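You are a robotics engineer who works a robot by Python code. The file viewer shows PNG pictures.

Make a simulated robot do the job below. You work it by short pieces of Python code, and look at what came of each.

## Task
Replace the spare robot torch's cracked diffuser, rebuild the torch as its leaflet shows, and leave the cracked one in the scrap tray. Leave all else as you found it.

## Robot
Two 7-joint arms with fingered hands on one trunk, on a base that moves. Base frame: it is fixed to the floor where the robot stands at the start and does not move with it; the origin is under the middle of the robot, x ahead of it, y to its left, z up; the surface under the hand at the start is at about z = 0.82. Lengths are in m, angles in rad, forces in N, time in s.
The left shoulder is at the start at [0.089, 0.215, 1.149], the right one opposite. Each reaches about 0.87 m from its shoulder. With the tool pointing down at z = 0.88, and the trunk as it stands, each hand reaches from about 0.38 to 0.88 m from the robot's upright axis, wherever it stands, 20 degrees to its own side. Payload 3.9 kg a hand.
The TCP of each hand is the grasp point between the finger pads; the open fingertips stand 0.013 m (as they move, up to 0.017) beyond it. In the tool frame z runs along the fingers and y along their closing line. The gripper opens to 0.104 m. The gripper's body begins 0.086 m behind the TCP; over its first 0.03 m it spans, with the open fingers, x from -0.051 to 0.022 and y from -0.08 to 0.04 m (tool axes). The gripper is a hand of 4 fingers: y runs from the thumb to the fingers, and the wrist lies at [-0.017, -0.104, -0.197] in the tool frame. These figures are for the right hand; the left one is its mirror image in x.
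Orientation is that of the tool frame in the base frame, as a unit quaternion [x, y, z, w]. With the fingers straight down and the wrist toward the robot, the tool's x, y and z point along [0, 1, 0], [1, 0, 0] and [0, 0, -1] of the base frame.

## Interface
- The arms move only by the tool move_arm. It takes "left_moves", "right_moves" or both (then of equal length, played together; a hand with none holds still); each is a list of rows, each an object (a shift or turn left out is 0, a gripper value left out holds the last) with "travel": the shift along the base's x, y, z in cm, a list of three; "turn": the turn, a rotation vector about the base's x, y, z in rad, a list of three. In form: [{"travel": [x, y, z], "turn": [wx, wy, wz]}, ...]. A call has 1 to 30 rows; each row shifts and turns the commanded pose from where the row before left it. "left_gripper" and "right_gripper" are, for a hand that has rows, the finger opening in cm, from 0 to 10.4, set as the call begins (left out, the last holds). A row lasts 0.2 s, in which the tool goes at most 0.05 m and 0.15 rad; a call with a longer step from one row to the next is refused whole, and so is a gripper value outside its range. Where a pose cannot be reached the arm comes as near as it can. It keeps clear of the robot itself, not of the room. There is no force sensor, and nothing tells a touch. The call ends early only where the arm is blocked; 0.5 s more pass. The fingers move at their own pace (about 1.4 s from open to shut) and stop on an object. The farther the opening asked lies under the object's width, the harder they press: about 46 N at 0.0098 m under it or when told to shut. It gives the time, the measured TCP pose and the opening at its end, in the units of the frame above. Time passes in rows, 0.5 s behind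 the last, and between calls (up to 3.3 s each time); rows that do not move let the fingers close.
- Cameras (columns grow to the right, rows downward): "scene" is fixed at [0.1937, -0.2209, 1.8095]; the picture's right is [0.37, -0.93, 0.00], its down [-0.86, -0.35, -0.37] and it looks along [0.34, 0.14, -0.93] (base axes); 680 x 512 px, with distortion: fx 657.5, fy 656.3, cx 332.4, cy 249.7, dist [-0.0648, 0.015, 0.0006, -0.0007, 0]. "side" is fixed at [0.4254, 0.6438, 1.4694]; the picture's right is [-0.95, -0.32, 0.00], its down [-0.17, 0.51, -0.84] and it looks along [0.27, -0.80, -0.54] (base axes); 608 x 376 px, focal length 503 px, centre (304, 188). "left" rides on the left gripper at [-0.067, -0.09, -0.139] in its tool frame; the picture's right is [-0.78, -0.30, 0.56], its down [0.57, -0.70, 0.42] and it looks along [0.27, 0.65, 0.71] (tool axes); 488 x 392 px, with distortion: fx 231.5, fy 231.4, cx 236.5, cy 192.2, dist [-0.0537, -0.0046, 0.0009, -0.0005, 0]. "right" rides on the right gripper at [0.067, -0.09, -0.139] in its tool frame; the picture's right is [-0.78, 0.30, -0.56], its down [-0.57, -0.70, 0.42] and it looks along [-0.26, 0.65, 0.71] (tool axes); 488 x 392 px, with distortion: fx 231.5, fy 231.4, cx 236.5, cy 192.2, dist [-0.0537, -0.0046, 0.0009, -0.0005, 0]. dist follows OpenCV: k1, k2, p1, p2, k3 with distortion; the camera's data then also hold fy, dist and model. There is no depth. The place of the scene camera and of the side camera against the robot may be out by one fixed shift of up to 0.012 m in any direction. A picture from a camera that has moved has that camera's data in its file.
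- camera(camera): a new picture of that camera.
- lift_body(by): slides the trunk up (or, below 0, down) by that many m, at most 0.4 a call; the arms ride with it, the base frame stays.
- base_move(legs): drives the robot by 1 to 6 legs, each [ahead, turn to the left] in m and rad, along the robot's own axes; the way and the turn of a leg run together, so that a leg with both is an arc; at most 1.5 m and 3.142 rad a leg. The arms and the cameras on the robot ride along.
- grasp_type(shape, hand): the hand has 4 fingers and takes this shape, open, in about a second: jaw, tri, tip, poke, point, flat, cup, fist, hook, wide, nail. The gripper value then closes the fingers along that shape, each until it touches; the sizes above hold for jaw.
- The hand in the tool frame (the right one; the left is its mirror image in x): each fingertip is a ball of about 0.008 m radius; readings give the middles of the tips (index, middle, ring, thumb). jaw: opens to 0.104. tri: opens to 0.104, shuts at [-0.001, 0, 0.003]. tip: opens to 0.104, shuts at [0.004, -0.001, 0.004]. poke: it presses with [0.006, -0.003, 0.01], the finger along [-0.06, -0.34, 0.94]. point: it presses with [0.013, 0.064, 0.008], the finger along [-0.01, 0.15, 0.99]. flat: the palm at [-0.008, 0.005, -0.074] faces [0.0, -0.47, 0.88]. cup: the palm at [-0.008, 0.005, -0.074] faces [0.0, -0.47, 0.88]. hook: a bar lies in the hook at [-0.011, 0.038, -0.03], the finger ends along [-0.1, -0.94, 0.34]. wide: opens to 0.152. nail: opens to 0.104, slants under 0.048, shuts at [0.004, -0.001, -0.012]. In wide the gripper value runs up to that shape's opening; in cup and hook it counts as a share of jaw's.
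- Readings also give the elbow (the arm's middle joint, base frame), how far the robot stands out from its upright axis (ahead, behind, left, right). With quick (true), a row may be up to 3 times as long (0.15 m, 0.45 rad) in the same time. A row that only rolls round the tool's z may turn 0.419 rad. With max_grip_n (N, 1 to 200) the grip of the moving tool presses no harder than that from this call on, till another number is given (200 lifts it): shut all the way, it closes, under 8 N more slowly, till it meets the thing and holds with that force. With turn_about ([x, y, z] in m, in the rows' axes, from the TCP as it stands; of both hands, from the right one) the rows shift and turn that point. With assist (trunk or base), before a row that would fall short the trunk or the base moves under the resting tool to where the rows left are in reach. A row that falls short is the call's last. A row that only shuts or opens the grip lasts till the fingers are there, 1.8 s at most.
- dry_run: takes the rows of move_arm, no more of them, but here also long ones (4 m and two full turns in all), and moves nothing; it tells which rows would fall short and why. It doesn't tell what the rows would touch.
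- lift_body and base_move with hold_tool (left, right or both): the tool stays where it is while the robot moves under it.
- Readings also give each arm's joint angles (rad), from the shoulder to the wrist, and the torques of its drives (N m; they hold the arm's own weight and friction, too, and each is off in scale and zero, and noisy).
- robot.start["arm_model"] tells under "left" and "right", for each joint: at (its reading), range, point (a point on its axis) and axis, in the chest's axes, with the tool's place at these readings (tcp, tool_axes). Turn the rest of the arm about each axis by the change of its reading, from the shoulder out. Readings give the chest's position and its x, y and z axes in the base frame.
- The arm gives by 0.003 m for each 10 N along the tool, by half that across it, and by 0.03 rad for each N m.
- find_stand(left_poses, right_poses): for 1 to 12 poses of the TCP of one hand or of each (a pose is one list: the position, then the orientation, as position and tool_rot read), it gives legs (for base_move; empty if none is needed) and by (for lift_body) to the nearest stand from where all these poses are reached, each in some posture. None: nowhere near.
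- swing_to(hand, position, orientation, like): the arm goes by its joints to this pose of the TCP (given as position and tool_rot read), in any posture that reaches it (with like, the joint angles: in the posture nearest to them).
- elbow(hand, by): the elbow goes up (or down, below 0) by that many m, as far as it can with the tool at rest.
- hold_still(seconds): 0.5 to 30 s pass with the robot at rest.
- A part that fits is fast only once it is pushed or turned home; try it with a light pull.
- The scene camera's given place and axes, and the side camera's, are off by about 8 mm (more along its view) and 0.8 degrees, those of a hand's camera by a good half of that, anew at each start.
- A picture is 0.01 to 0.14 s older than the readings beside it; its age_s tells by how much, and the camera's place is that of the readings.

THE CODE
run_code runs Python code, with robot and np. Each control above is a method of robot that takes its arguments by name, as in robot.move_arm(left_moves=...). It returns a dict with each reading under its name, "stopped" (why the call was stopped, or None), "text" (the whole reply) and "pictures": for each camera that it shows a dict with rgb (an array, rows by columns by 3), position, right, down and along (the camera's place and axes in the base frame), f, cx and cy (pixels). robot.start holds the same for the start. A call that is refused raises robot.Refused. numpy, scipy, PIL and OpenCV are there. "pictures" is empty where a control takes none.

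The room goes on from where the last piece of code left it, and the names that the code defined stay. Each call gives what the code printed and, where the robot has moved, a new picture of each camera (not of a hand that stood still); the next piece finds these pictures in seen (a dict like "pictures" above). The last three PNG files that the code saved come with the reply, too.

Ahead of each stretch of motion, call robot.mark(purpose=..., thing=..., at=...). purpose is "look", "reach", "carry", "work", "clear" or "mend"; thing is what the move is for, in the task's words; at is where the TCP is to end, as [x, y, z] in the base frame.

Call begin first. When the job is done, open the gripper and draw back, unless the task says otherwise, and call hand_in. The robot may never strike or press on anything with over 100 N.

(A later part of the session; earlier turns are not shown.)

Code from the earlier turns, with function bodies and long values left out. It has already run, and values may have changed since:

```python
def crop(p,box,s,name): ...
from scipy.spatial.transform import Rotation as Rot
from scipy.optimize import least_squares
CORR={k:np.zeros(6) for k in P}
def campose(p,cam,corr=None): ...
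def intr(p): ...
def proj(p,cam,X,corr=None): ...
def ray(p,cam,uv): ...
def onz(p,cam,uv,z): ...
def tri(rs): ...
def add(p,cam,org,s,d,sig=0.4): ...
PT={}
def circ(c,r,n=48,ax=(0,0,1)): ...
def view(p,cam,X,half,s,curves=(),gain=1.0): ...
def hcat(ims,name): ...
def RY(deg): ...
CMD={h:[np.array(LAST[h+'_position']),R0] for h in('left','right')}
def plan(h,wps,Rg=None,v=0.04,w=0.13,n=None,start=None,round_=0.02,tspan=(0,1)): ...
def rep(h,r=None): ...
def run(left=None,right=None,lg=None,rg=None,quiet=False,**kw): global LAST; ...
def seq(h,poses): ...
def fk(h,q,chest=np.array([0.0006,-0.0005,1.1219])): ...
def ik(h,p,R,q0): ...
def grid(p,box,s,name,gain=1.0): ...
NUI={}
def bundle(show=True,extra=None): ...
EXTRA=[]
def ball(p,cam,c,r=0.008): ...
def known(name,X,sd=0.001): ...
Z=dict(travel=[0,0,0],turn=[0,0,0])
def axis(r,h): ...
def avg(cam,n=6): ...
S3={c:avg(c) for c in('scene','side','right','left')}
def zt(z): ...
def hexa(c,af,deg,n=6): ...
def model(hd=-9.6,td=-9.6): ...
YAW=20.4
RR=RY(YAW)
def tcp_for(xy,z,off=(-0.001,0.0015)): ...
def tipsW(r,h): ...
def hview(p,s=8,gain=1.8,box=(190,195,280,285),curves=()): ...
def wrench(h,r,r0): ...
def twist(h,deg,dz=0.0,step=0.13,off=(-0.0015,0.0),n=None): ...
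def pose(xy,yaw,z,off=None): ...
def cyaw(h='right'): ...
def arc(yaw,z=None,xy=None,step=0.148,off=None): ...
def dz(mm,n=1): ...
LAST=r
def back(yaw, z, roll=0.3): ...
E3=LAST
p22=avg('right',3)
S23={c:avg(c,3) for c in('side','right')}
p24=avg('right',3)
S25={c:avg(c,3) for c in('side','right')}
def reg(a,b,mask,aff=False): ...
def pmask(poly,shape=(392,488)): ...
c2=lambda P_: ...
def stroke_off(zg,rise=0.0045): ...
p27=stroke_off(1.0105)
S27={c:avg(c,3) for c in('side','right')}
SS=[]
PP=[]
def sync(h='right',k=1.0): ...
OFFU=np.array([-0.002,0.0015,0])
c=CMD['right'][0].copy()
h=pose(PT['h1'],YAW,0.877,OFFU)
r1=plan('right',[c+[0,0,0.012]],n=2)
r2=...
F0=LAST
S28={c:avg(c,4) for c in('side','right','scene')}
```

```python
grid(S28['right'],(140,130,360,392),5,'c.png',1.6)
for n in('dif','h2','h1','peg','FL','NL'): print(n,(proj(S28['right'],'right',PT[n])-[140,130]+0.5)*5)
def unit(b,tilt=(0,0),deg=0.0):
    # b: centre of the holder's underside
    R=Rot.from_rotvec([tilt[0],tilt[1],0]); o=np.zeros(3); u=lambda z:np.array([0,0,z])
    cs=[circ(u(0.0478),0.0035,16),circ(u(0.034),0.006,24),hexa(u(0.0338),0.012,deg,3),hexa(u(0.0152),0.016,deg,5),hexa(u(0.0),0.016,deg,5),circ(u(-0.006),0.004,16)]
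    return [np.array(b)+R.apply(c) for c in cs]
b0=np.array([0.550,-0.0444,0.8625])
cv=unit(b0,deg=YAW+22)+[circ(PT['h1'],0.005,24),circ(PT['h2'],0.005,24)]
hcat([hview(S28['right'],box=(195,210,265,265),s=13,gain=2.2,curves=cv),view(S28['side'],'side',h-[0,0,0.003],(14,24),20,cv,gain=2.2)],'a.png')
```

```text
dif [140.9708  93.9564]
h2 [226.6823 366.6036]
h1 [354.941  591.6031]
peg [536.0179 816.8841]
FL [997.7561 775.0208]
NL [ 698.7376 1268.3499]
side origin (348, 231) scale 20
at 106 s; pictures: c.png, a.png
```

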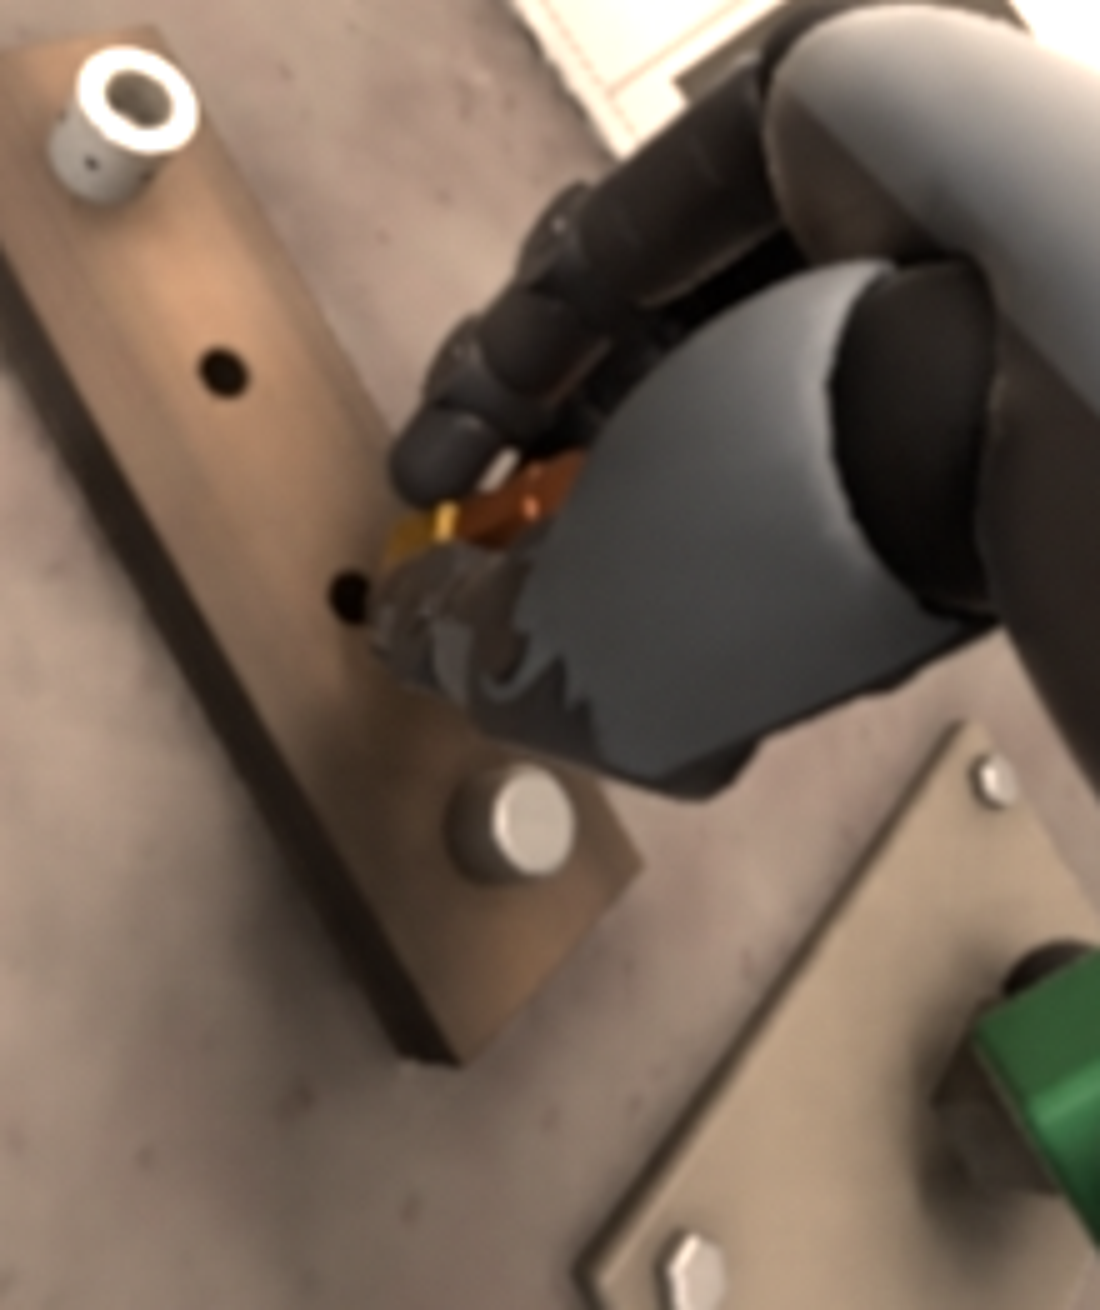

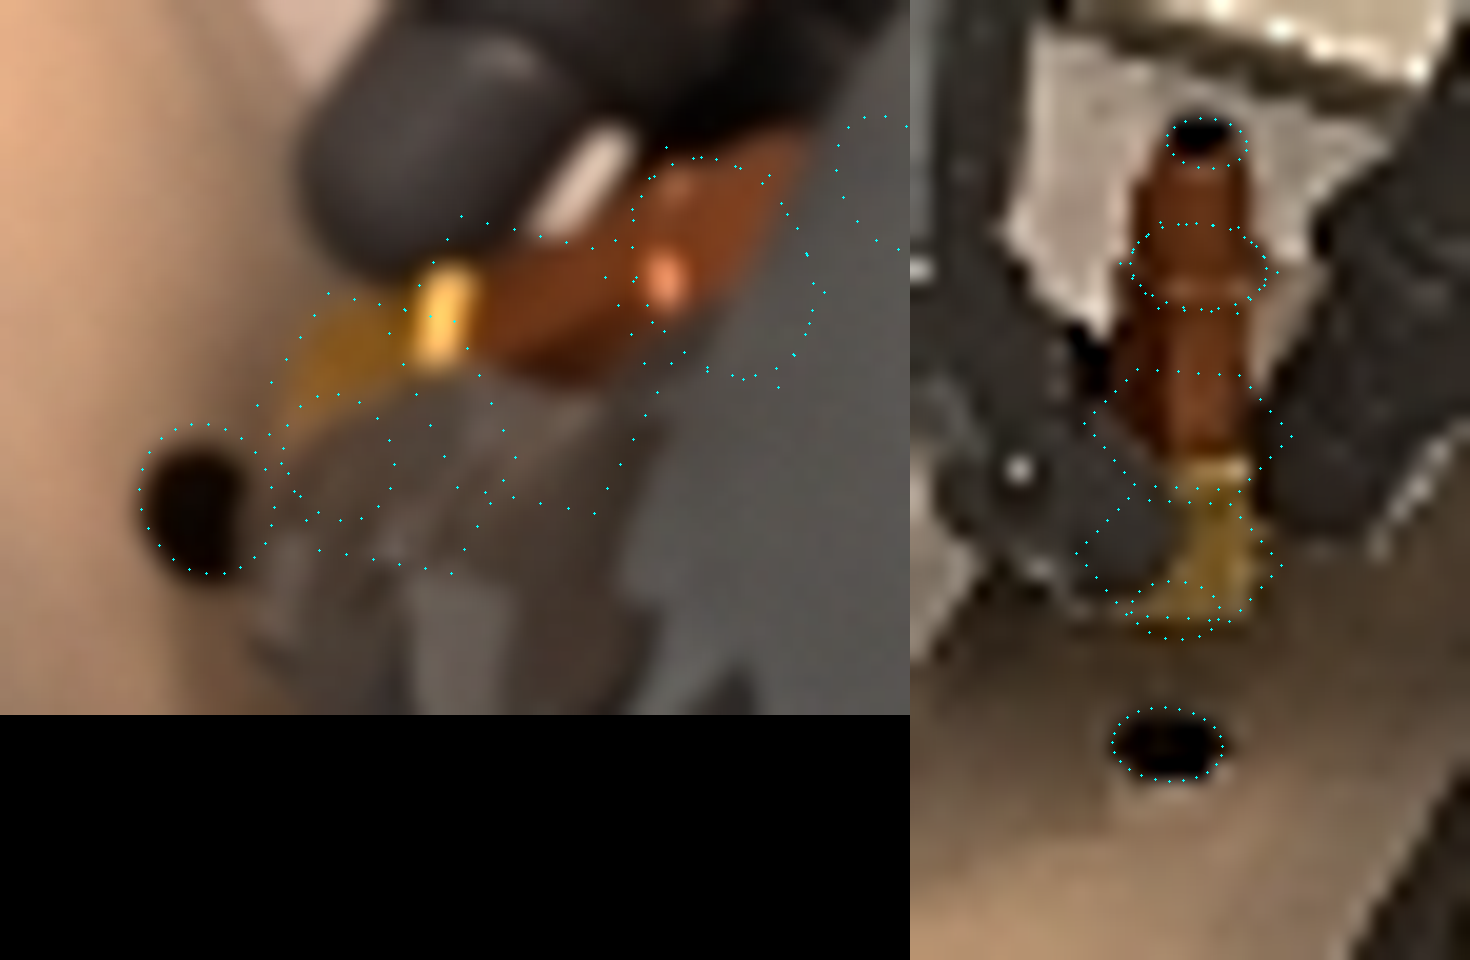

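```python
add(S28['right'],'right',(140,130),5,dict(dif=(137,100),h2=(224,372),h1=(353,598),peg=(533,820),FL=(994,779),NL=(695,1274)),0.3)
add(S28['scene'],'scene',(403,237),22,dict(neck=(947-616,362)),0.3)
EXTRA.append(lambda D:(D['neck'][:2]-D['tip'][:2])/0.0003)
PT['neck']=zt(0.995)
bundle()
tc=np.array([0,0.034,0.175])
def fixed(p,cam='right'):
    # picture whose pose carries its own fitted correction
    e=NUI[id(p)]; c=CORR[cam]+np.r_[e[:3]-np.cross(e[3:],tc),e[3:]]
    t,R=campose(p,cam,c); R2=R@Rot.from_rotvec(CORR[cam][3:]).as_matrix().T
    q=dict(p); q['position']=t-R2@CORR[cam][:3]; q['right'],q['down'],q['along']=R2.T; return q
print('nui',NUI[id(S28['right'])])
pr=fixed(S28['right']); psd=S28['side']
H=lambda x,y:np.array([195+x/13-.5,210+y/13-.5]); Sd=lambda x,y:np.array([348+x/20-.5,231+y/20-.5])
def upt(x,r,a,z): return x[:3]+Rot.from_rotvec([x[3],x[4],0]).apply([r*np.cos(np.radians(a+x[5])),r*np.sin(np.radians(a+x[5])),z])
def res(x):
    r=[(proj(pr,'right',upt(x,0.0064,150,0.034))-H(665,280))/0.4,(proj(pr,'right',upt(x,0.0064,90,0.034))-H(678,182))/0.5,
       (proj(pr,'right',upt(x,0.008,150,0.0152))-H(437,358))/0.7,
       (proj(psd,'side',upt(x,0,0,0.0478))-Sd(292,137))/0.3,
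       (proj(psd,'side',upt(x,0.0062,105,0.034))-Sd(285,290))/np.array([1,.5]),
       (proj(psd,'side',upt(x,0.007,120,0.0152))-Sd(300,470))/0.5,
       (proj(psd,'side',upt(x,0.0092,150,0.0))-Sd(337,605))/0.6,
       [(proj(psd,'side',upt(x,0.0069,90,0.024))-Sd(260,390))[0]/0.3,(proj(psd,'side',upt(x,0.0069,150,0.024))-Sd(337,390))[0]/0.3],
       x[3:5]/0.04]
    return np.concatenate(r)
s=least_squares(res,np.r_[b0,0,0,2.],x_scale=[1e-3]*3+[.01,.01,1]); U=s.x; print(U,s.cost,np.sqrt(np.diag(np.linalg.inv(s.jac.T@s.jac))))
print('stub',upt(U,0,0,-0.005),'hole',PT['h1'])
cv=unit(U[:3],U[3:5],U[5])+[circ(PT['h1'],0.0045,24)]
hcat([hview(pr,box=(195,210,265,265),s=13,gain=2.2,curves=cv),view(psd,'side',h-[0,0,0.003],(14,24),20,cv,gain=2.2)],'a.png')
```

```text
cost 33.28556890720283 129
scene [-0.005   0.0109 -0.0149  0.0053 -0.0013  0.0078]
right [ 0.0049 -0.0008  0.0034 -0.0033  0.0006 -0.0065]
left [ 0.0011  0.0004  0.0008 -0.008   0.0055  0.0044]
side [ 0.0022  0.0071  0.0001 -0.0002 -0.0052  0.0077]
FL [ 0.6627 -0.1904  0.8362] [0.0005 0.0005 0.0009]
FR [ 0.6499 -0.2651  0.8362] [0.0006 0.0005 0.0009]
NL [ 0.5226 -0.1671  0.8362] [0.0004 0.0004 0.0009]
NR [ 0.5101 -0.242   0.8362] [0.0004 0.0004 0.0009]
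_li1 [ 0.5515 -0.2271  1.0809] [0.0006 0.0006 0.0007]
_lm1 [ 0.5599 -0.208   1.0815] [0.0006 0.0006 0.0007]
_lt1 [ 0.4907 -0.1893  1.082 ] [0.0005 0.0006 0.0007]
_ri1 [ 0.5378 -0.1886  1.0633] [0.0006 0.0006 0.0007]
_rm1 [ 0.5456 -0.2072  1.0638] [0.0008 0.0006 0.0009]
_rt1 [ 0.4964 -0.2138  1.065 ] [0.0006 0.0006 0.0007]
dif [0.5641 0.0457 0.8608] [0.0006 0.0005 0.0009]
h1 [ 0.5493 -0.043   0.8418] [0.0005 0.0005 0.0009]
h2 [0.5569 0.0014 0.8418] [0.0005 0.0005 0.0009]
neck [ 0.5218 -0.2057  0.9937] [0.0005 0.0004 0.0013]
noz [ 0.5216 -0.2054  1.0474] [0.0004 0.0004 0.0007]
peg [ 0.542  -0.0874  0.8548] [0.0004 0.0004 0.0008]
tip [ 0.5218 -0.2057  1.0434] [0.0003 0.0003 0.0006]
nui [ 0.0003 -0.0005 -0.      0.001   0.0011 -0.    ]
[ 0.5506 -0.0438  0.864   0.0348  0.0031 -0.0851] 9.947138344025689 [0.0007 0.0009 0.0004 0.0228 0.0187 3.9964]
stub [ 0.5506 -0.0436  0.859 ] hole [ 0.5493 -0.043   0.8418]
side origin (348, 231) scale 20
at 106 s; pictures: a.png
```

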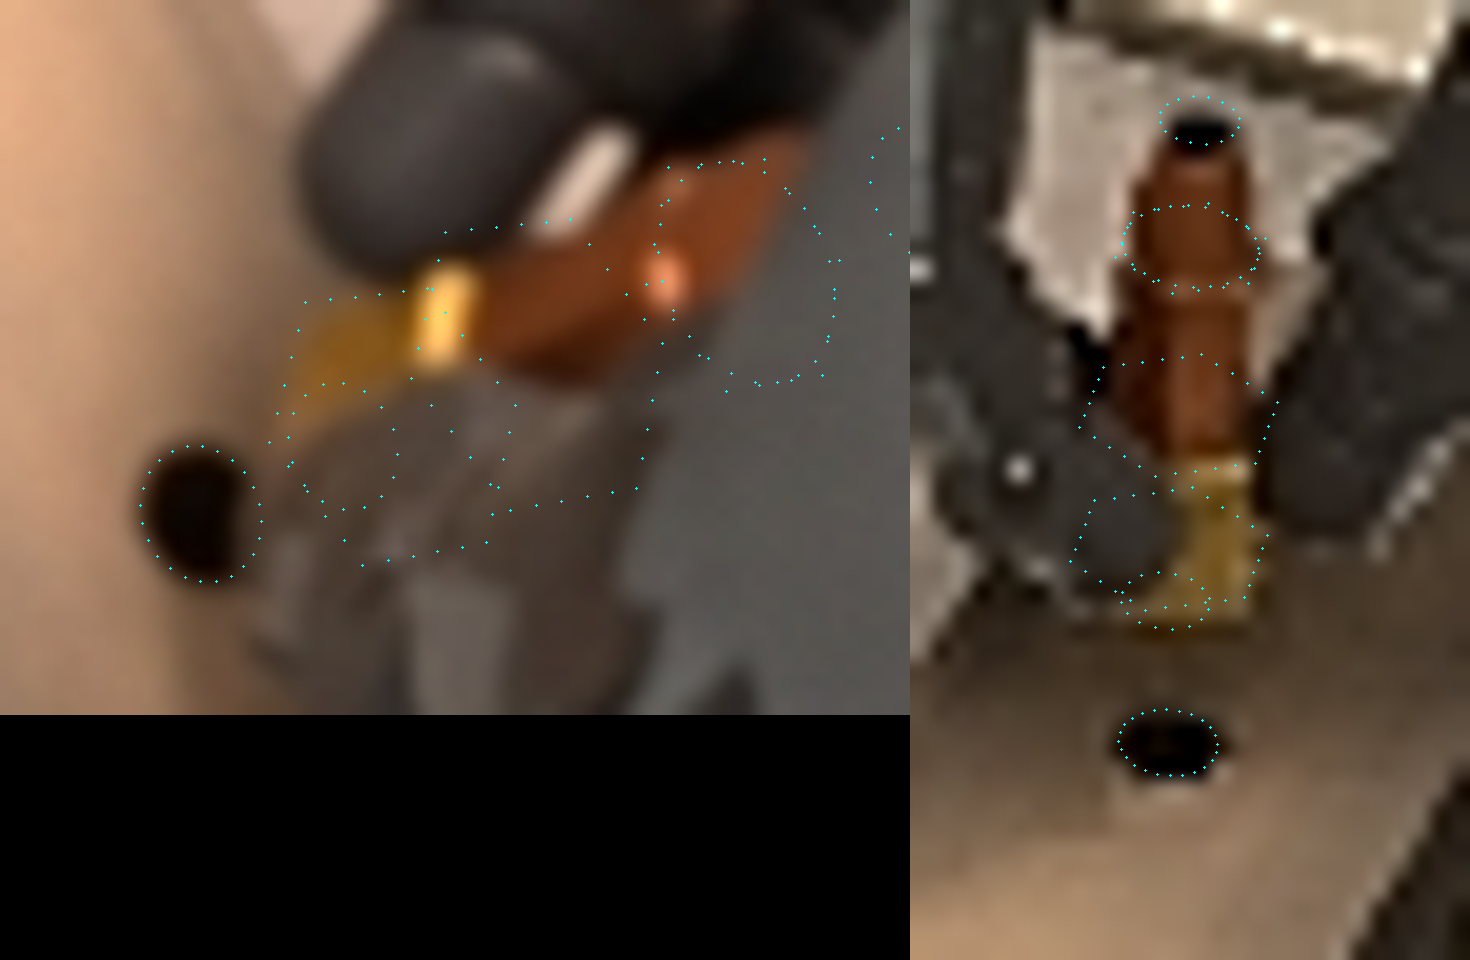

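```python
c=CMD['right'][0].copy(); d=np.array([-0.0013,0.0006,0])
run(right=plan('right',[c+d+[0,0,-0.010],c+d+[0,0,-0.0195]],n=5,round_=0.003))
F1=LAST; wrench('right',F1,F0)
S29={c:avg(c,3) for c in('side','right')}
hcat([hview(S29['right'],box=(195,210,265,265),s=13,gain=2.2),view(S29['side'],'side',h-[0,0,0.013],(14,24),20,gain=2.2)],'a.png')
```

```text
right t 107.4 pos [ 0.5474 -0.041   0.8582] err mm [ 1.2 -0.1  0.7] rot err [-0.0028 -0.0005  0.0094] w 0.0096 stopped None
   tips [[0.0086, 0.0102, 0.003], [-0.0104, 0.0131, 0.0028], [-0.0297, -0.0049, -0.0636], [0.0004, -0.0111, 0.0021]] 
   q [0.539, 0.648, -1.117, 1.742, 0.251, -0.963, 0.944] tau [16.11, 3.05, 9.25, 5.9, -0.99, 0.55, 0.04] chest [0.0009, 0.0001, 1.302]
force by hand on thing [-0.6 -0.2  0.2] dtau [-0.33 -0.23 -0.11  0.06  0.02 -0.07  0.02]
side origin (348, 235) scale 20
at 107 s; pictures: scene, right, side, a.png
```

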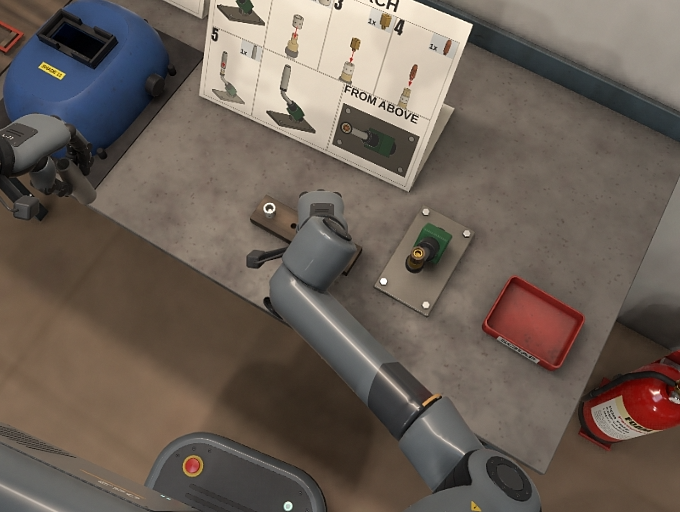

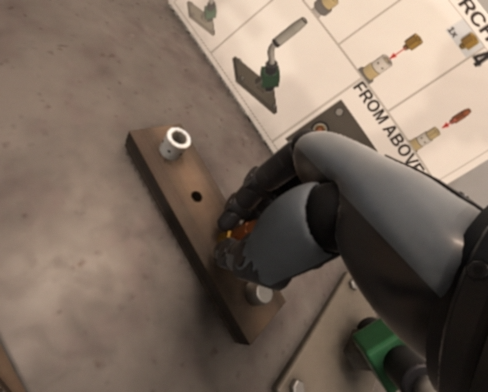

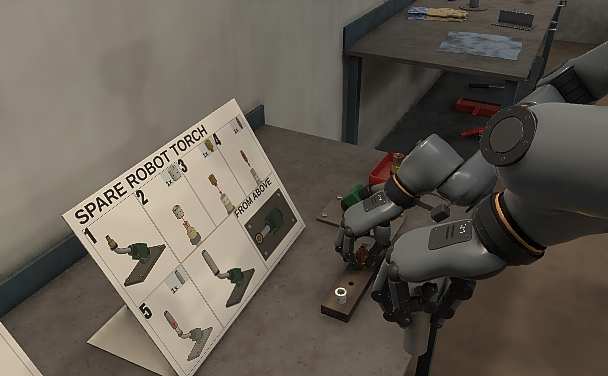

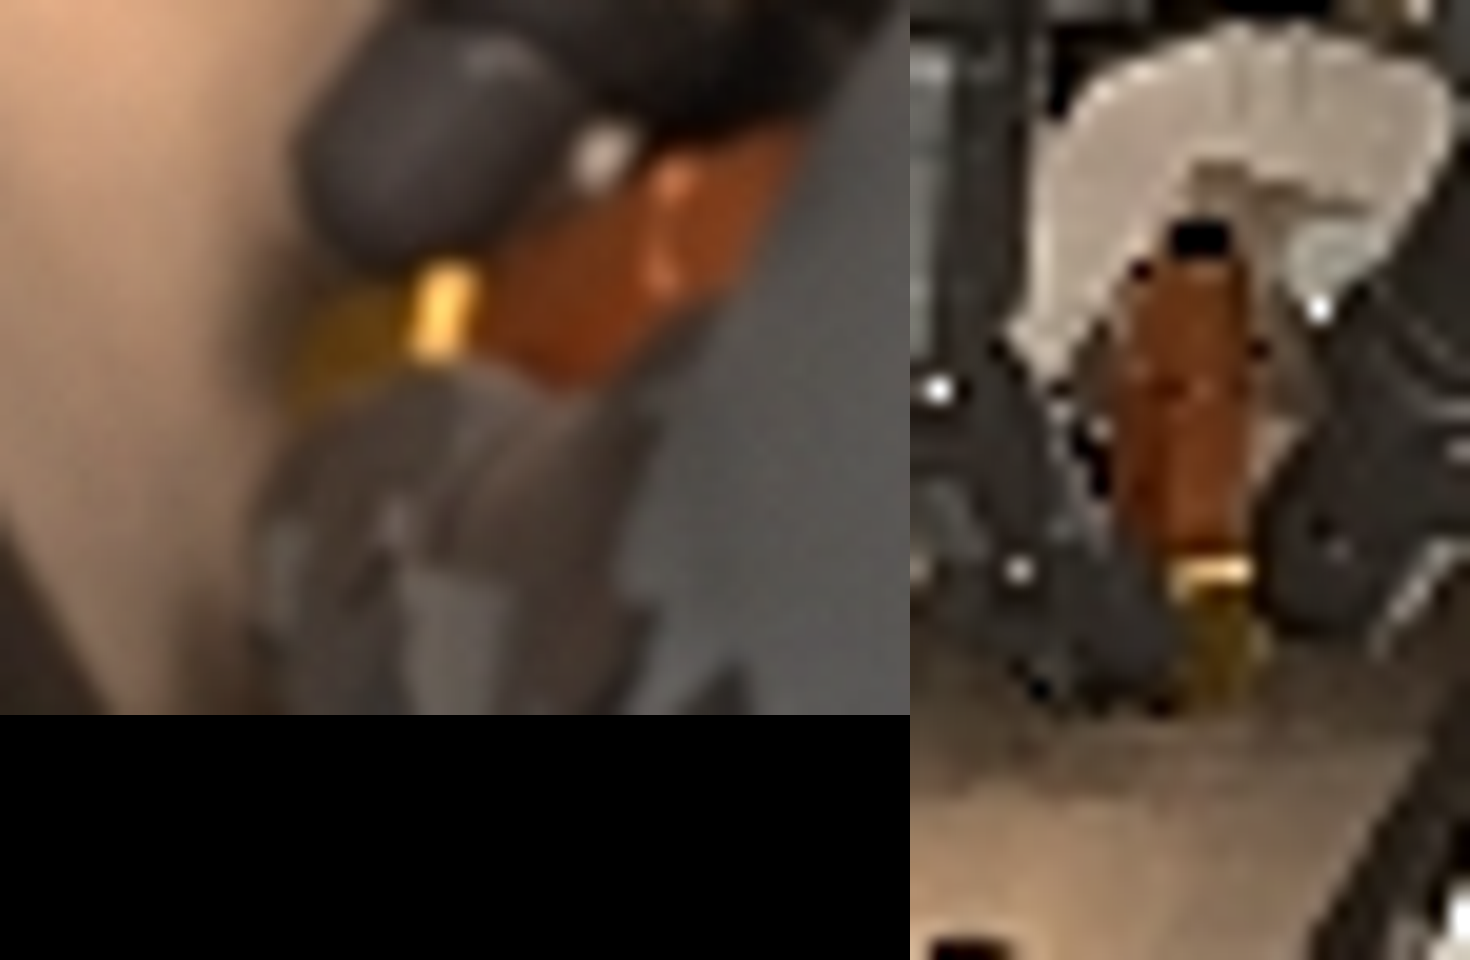

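```python
run(right=dz(-3.2,2))
F2=LAST; wrench('right',F2,F0)
S30={c:avg(c,3) for c in('side','right')}
print('shift of surroundings',reg(S29['right'],S30['right'],pmask([(150,120),(205,120),(210,210),(180,210)])))
hcat([hview(S30['right'],box=(195,210,265,265),s=13,gain=2.2),view(S30['side'],'side',h-[0,0,0.013],(14,24),20,gain=2.2)],'a.png')
```

```text
right t 108.1 pos [ 0.5484 -0.0421  0.857 ] err mm [ 2.2 -1.2  2.7] rot err [-0.0011 -0.0016  0.0094] w 0.0096 stopped None
   tips [[0.0086, 0.0102, 0.003], [-0.0104, 0.0131, 0.0028], [-0.0297, -0.0049, -0.0636], [0.0004, -0.0111, 0.0021]] 
   q [0.539, 0.648, -1.117, 1.735, 0.251, -0.956, 0.942] tau [16.3, 3.05, 8.85, 5.52, -0.79, 0.49, -0.04] chest [0.0007, 0.0, 1.302]
force by hand on thing [-0.6 -0.1 -1. ] dtau [-0.14 -0.23 -0.51 -0.32  0.22 -0.13 -0.06]
shift of surroundings [-0.7254 -1.729 ]
side origin (348, 235) scale 20
at 108 s; pictures: scene, side, a.png
```

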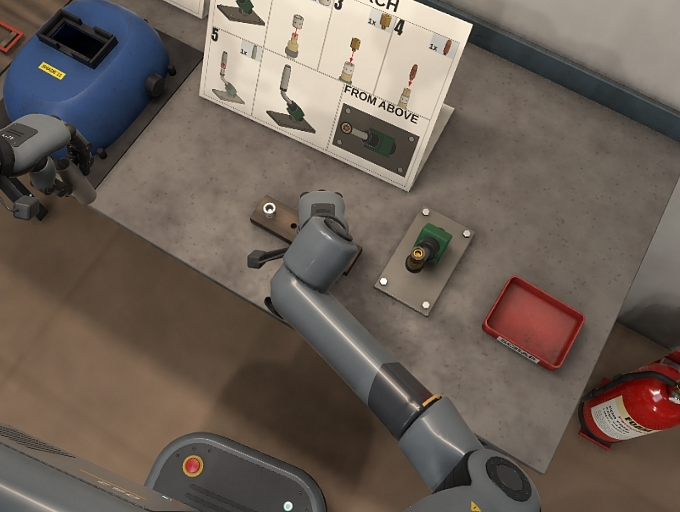

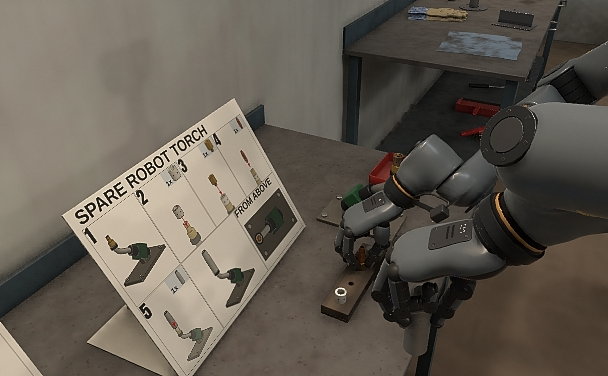

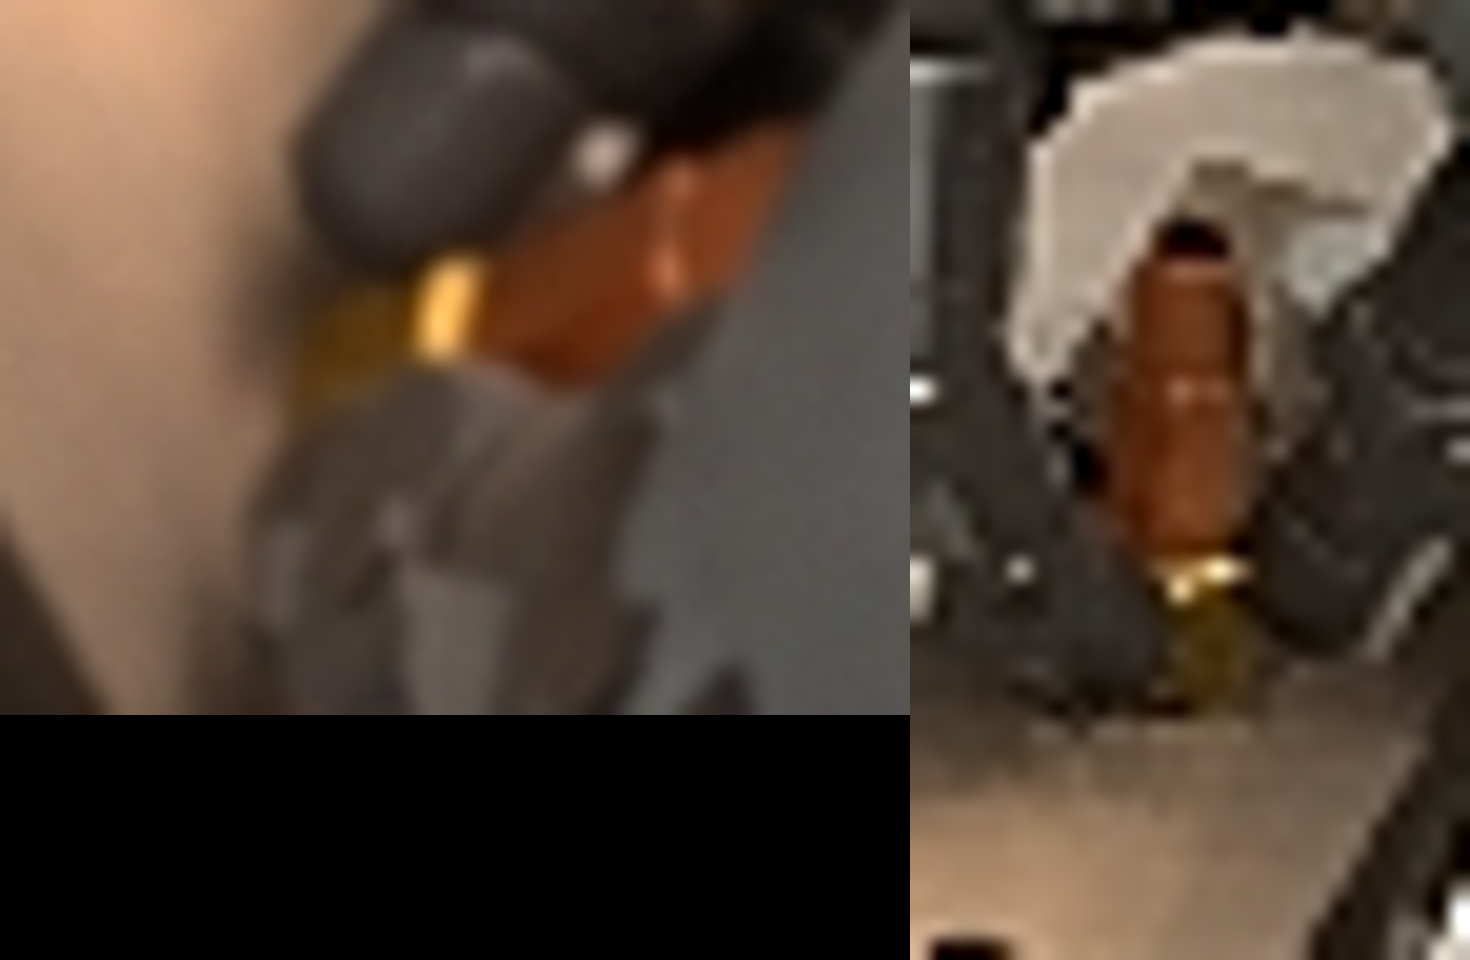

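```python
add(S30['right'],'right',(0,0),1,{},0.3)
grid(S30['right'],(150,115,360,392),5,'c.png',1.6)
for n in('dif','h2','peg','FL','NL'): print(n,(proj(S30['right'],'right',PT[n])-[150,115]+0.5)*5)
cv=unit(PT['h1'],(0,0),0)
hcat([hview(S30['right'],box=(195,210,265,265),s=13,gain=2.2,curves=cv),view(S30['side'],'side',h-[0,0,0.013],(14,24),20,cv,gain=2.2)],'a.png')
print(proj(S30['side'],'side',PT['h1']+[0,0,0.015])-proj(S30['side'],'side',PT['h1']+[0,0,0.016]))
```

```text
dif [138.4409 101.354 ]
h2 [229.3968 399.061 ]
peg [571.4183 883.5605]
FL [1022.9388  841.764 ]
NL [ 742.7122 1372.2384]
side origin (348, 235) scale 20
[-0.0287  0.4207]
at 108 s; pictures: c.png, a.png
```

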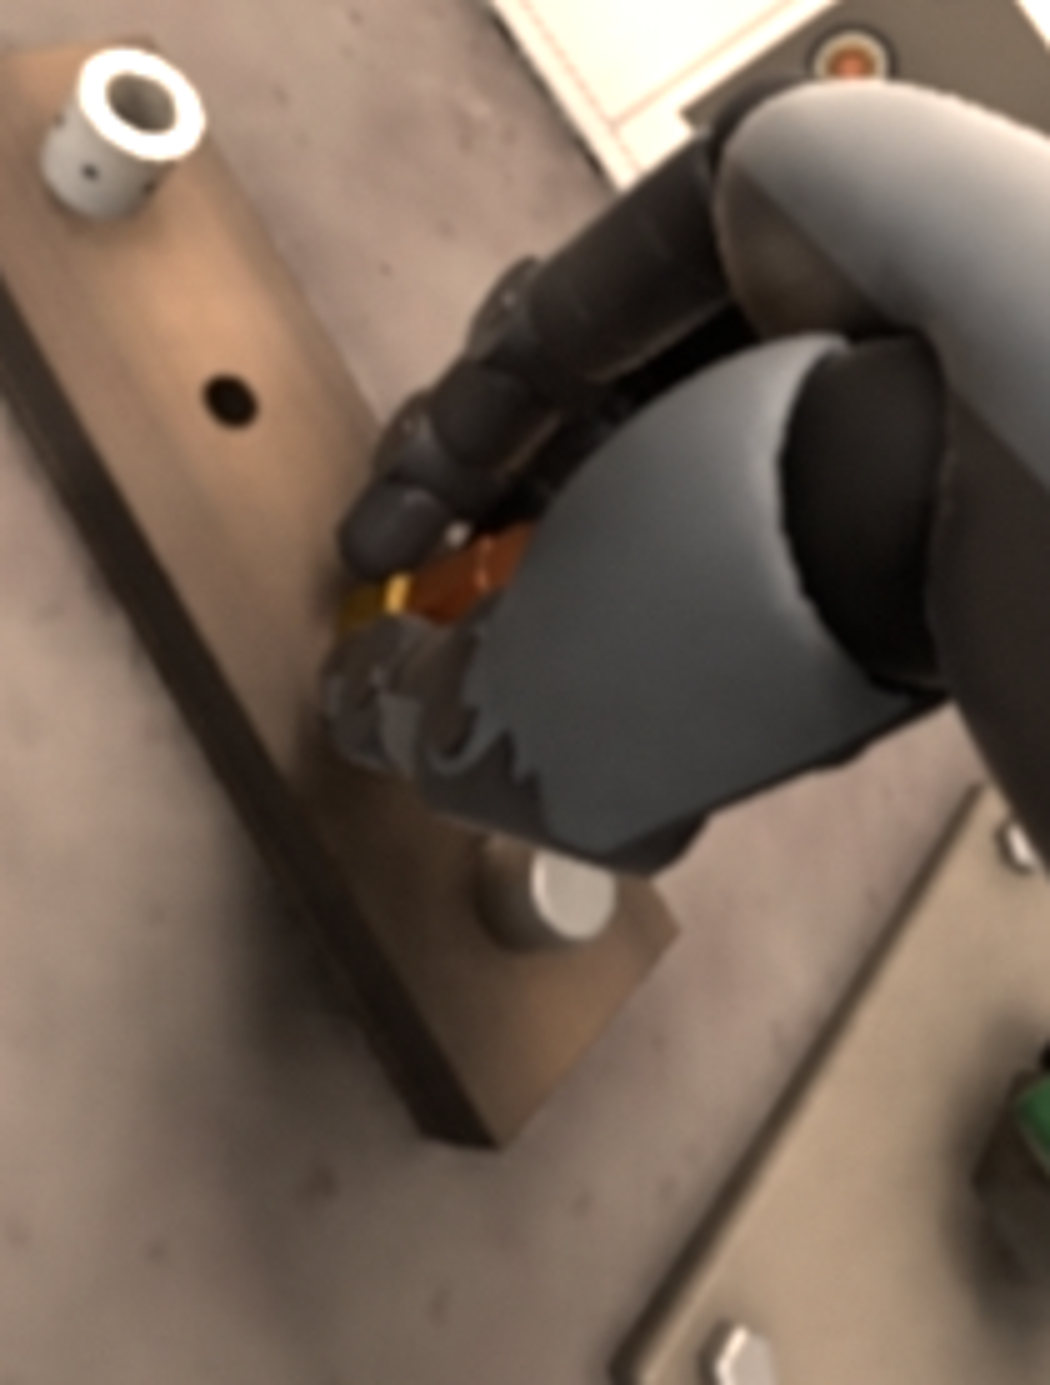

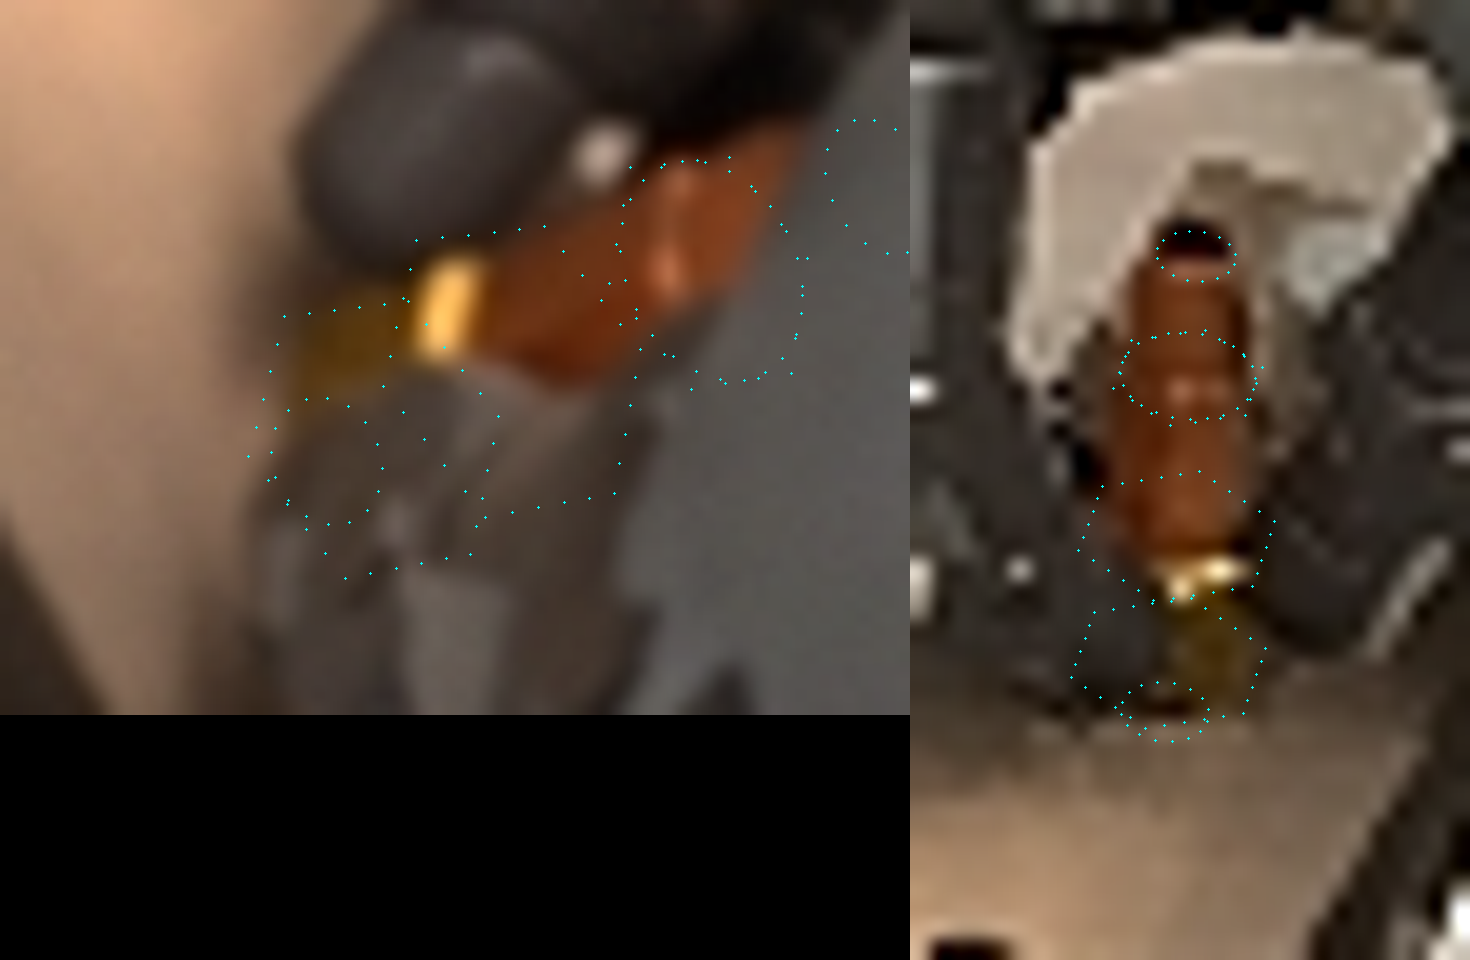

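```python
add(S30['right'],'right',(150,115),5,dict(dif=(141,105),h2=(231,401),peg=(573,888),NL=(745,1370)),0.3)
bundle(False); print(PT['h1'],PT['dif'],NUI[id(S30['right'])],NUI[id(S28['right'])])
def carry_pt(X,pa,pb):
    ta,Ra=campose(pa,'right'); tb,Rb=campose(pb,'right'); return tb+Rb@(Ra.T@(np.array(X)-ta))
pa,pb=fixed(S28['right']),fixed(S30['right'])
print('underside now',carry_pt(U[:3],pa,pb),'stub',carry_pt(upt(U,0,0,-0.005),pa,pb))
def tcp_of(p,r): 
    t0,R0_=campose(r['pictures']['right'],'right') if r.get('pictures') else (None,None)
print('hand moved',carry_pt(F0['right_position'],pa,pb)-F0['right_position'])
hcat([view(S28['side'],'side',[0.55,-0.044,0.855],(9,9),40,gain=3.2),view(S30['side'],'side',[0.55,-0.044,0.845],(9,9),40,gain=3.2)],'a.png')
hcat([hview(S28['right'],box=(172,192,198,218),s=24,gain=3),hview(S30['right'],box=(183,182,209,208),s=24,gain=3)],'b.png')
hcat([view(S3['scene'],'scene',tri([ray(S3['scene'],'scene',(355,45)),ray(S3['side'],'side',(213,180))]),(22,22),16),view(S3['scene'],'scene',tri([ray(S3['scene'],'scene',(385,22)),ray(S3['side'],'side',(209,146))]),(22,22),16)],'c.png')
```

```text
[ 0.5493 -0.0432  0.8419] [0.5641 0.0455 0.8608] [-0.0002 -0.0003 -0.0002 -0.0017  0.0005  0.0006] [ 0.0004 -0.0003  0.0001  0.0018  0.0009 -0.0002]
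underside now [ 0.5502 -0.0426  0.8429] stub [ 0.5502 -0.0424  0.8379]
hand moved [-0.0004  0.0013 -0.0212]
side origin (352, 253) scale 40
side origin (351, 257) scale 40
scene origin (333, 23) scale 16
scene origin (363, 0) scale 16
at 108 s; pictures: a.png, b.png, c.png
```

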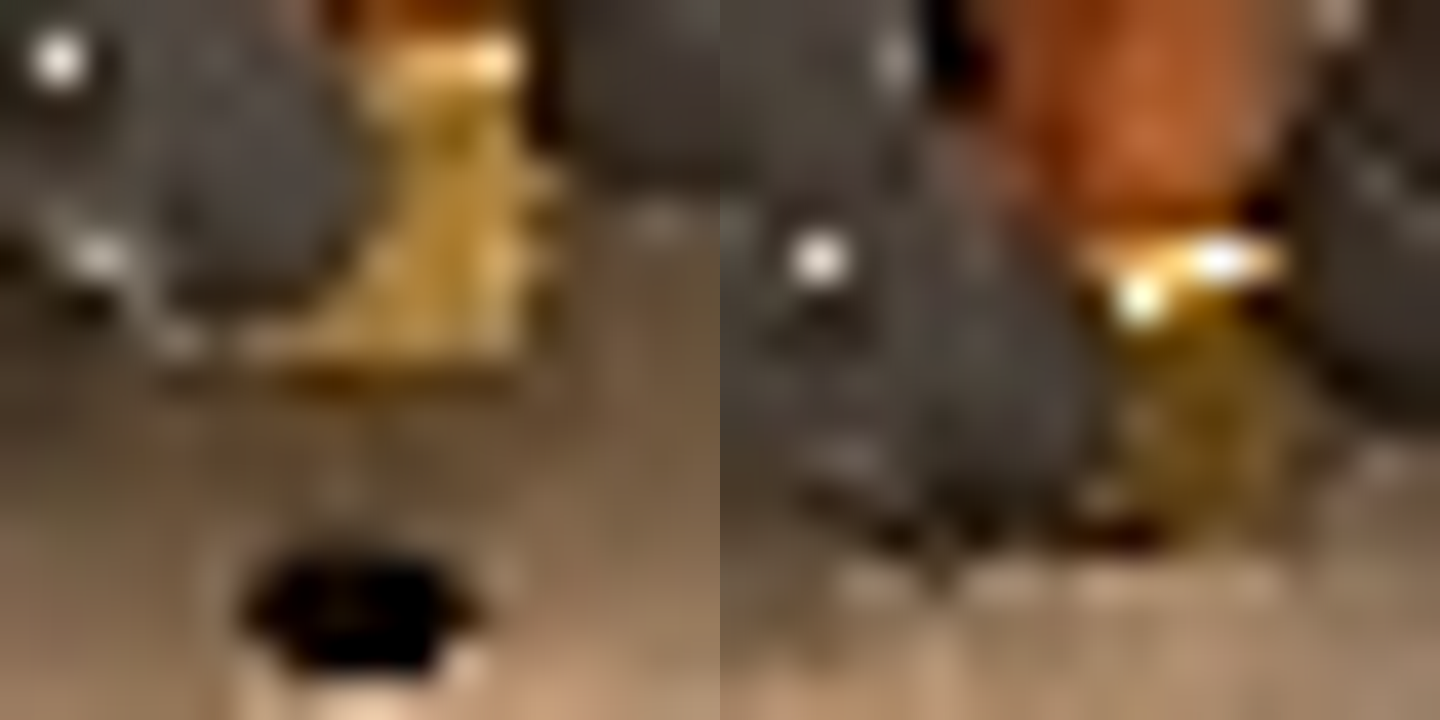

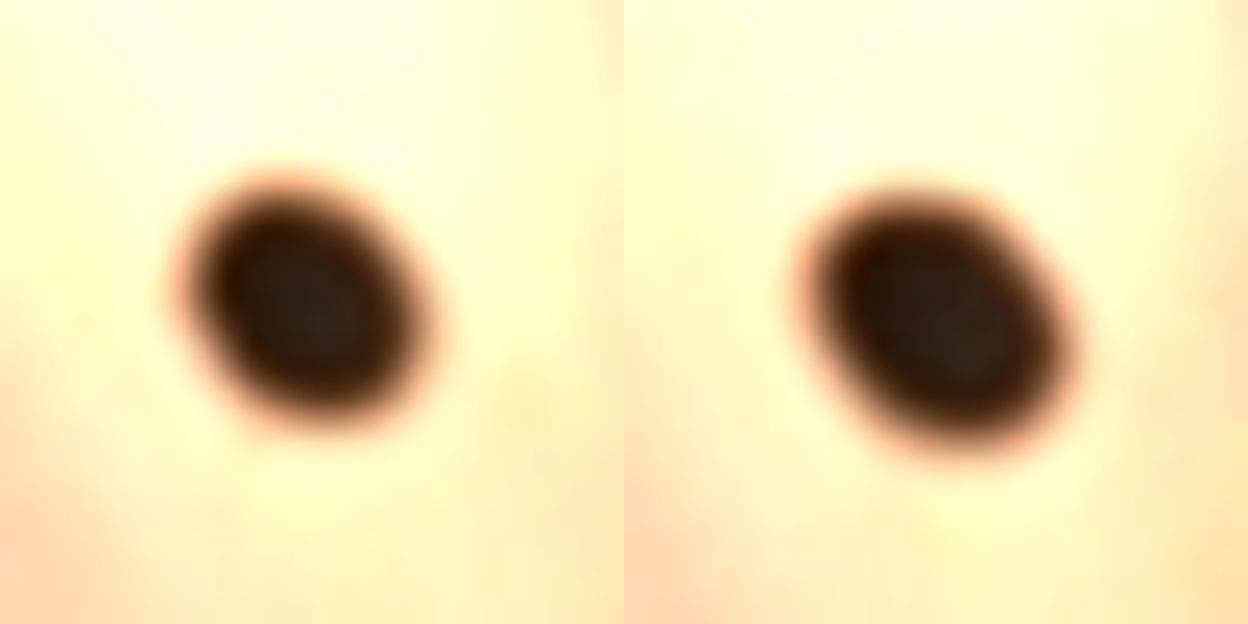

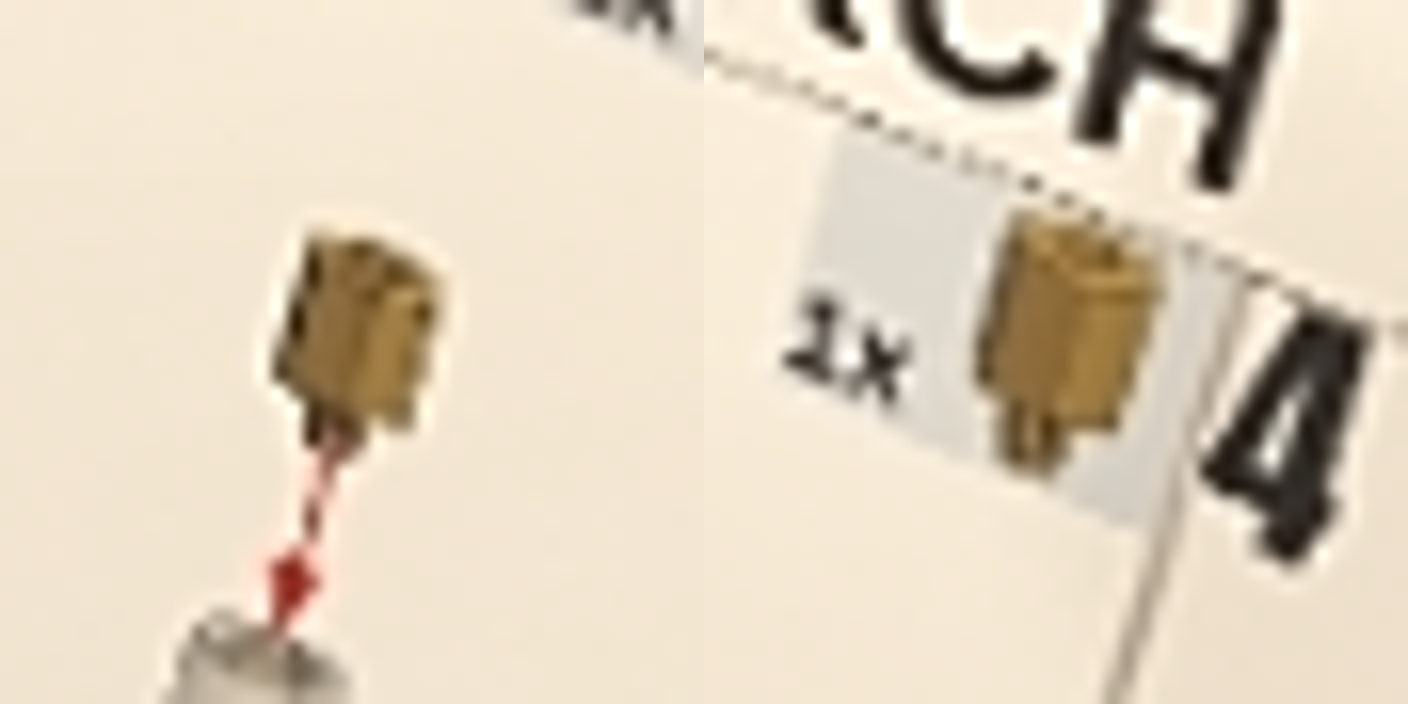

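```python
robot.mark(purpose="clear",thing="tip holder with contact tip",at=[0.548,-0.042,0.92])
run(right=dz(1.0)+[Z,Z],rg=3.3)
F3=LAST
S31={c:avg(c,3) for c in('side','right')}
cv=unit(PT['h1'],(0,0),0)
hcat([hview(S31['right'],box=(195,205,265,265),s=13,gain=2.2,curves=cv),view(S31['side'],'side',h-[0,0,0.013],(14,24),20,cv,gain=2.2)],'a.png')
```

```text
right t 109.1 pos [ 0.5473 -0.0428  0.8559] err mm [ 1.1 -1.9  0.6] rot err [-0.0028 -0.0005  0.0094] w 0.0276 stopped None
   tips [[0.0089, 0.0194, 0.0036], [-0.0108, 0.0229, 0.0033], [-0.0305, -0.0059, -0.0611], [0.0, -0.0219, 0.0019]] 
   q [0.539, 0.646, -1.117, 1.735, 0.251, -0.956, 0.942] tau [16.28, 2.83, 9.19, 5.76, -0.91, 0.54, -0.02] chest [0.0008, 0.0, 1.302]
side origin (348, 235) scale 20
at 109 s; pictures: scene, right, side, a.png
```

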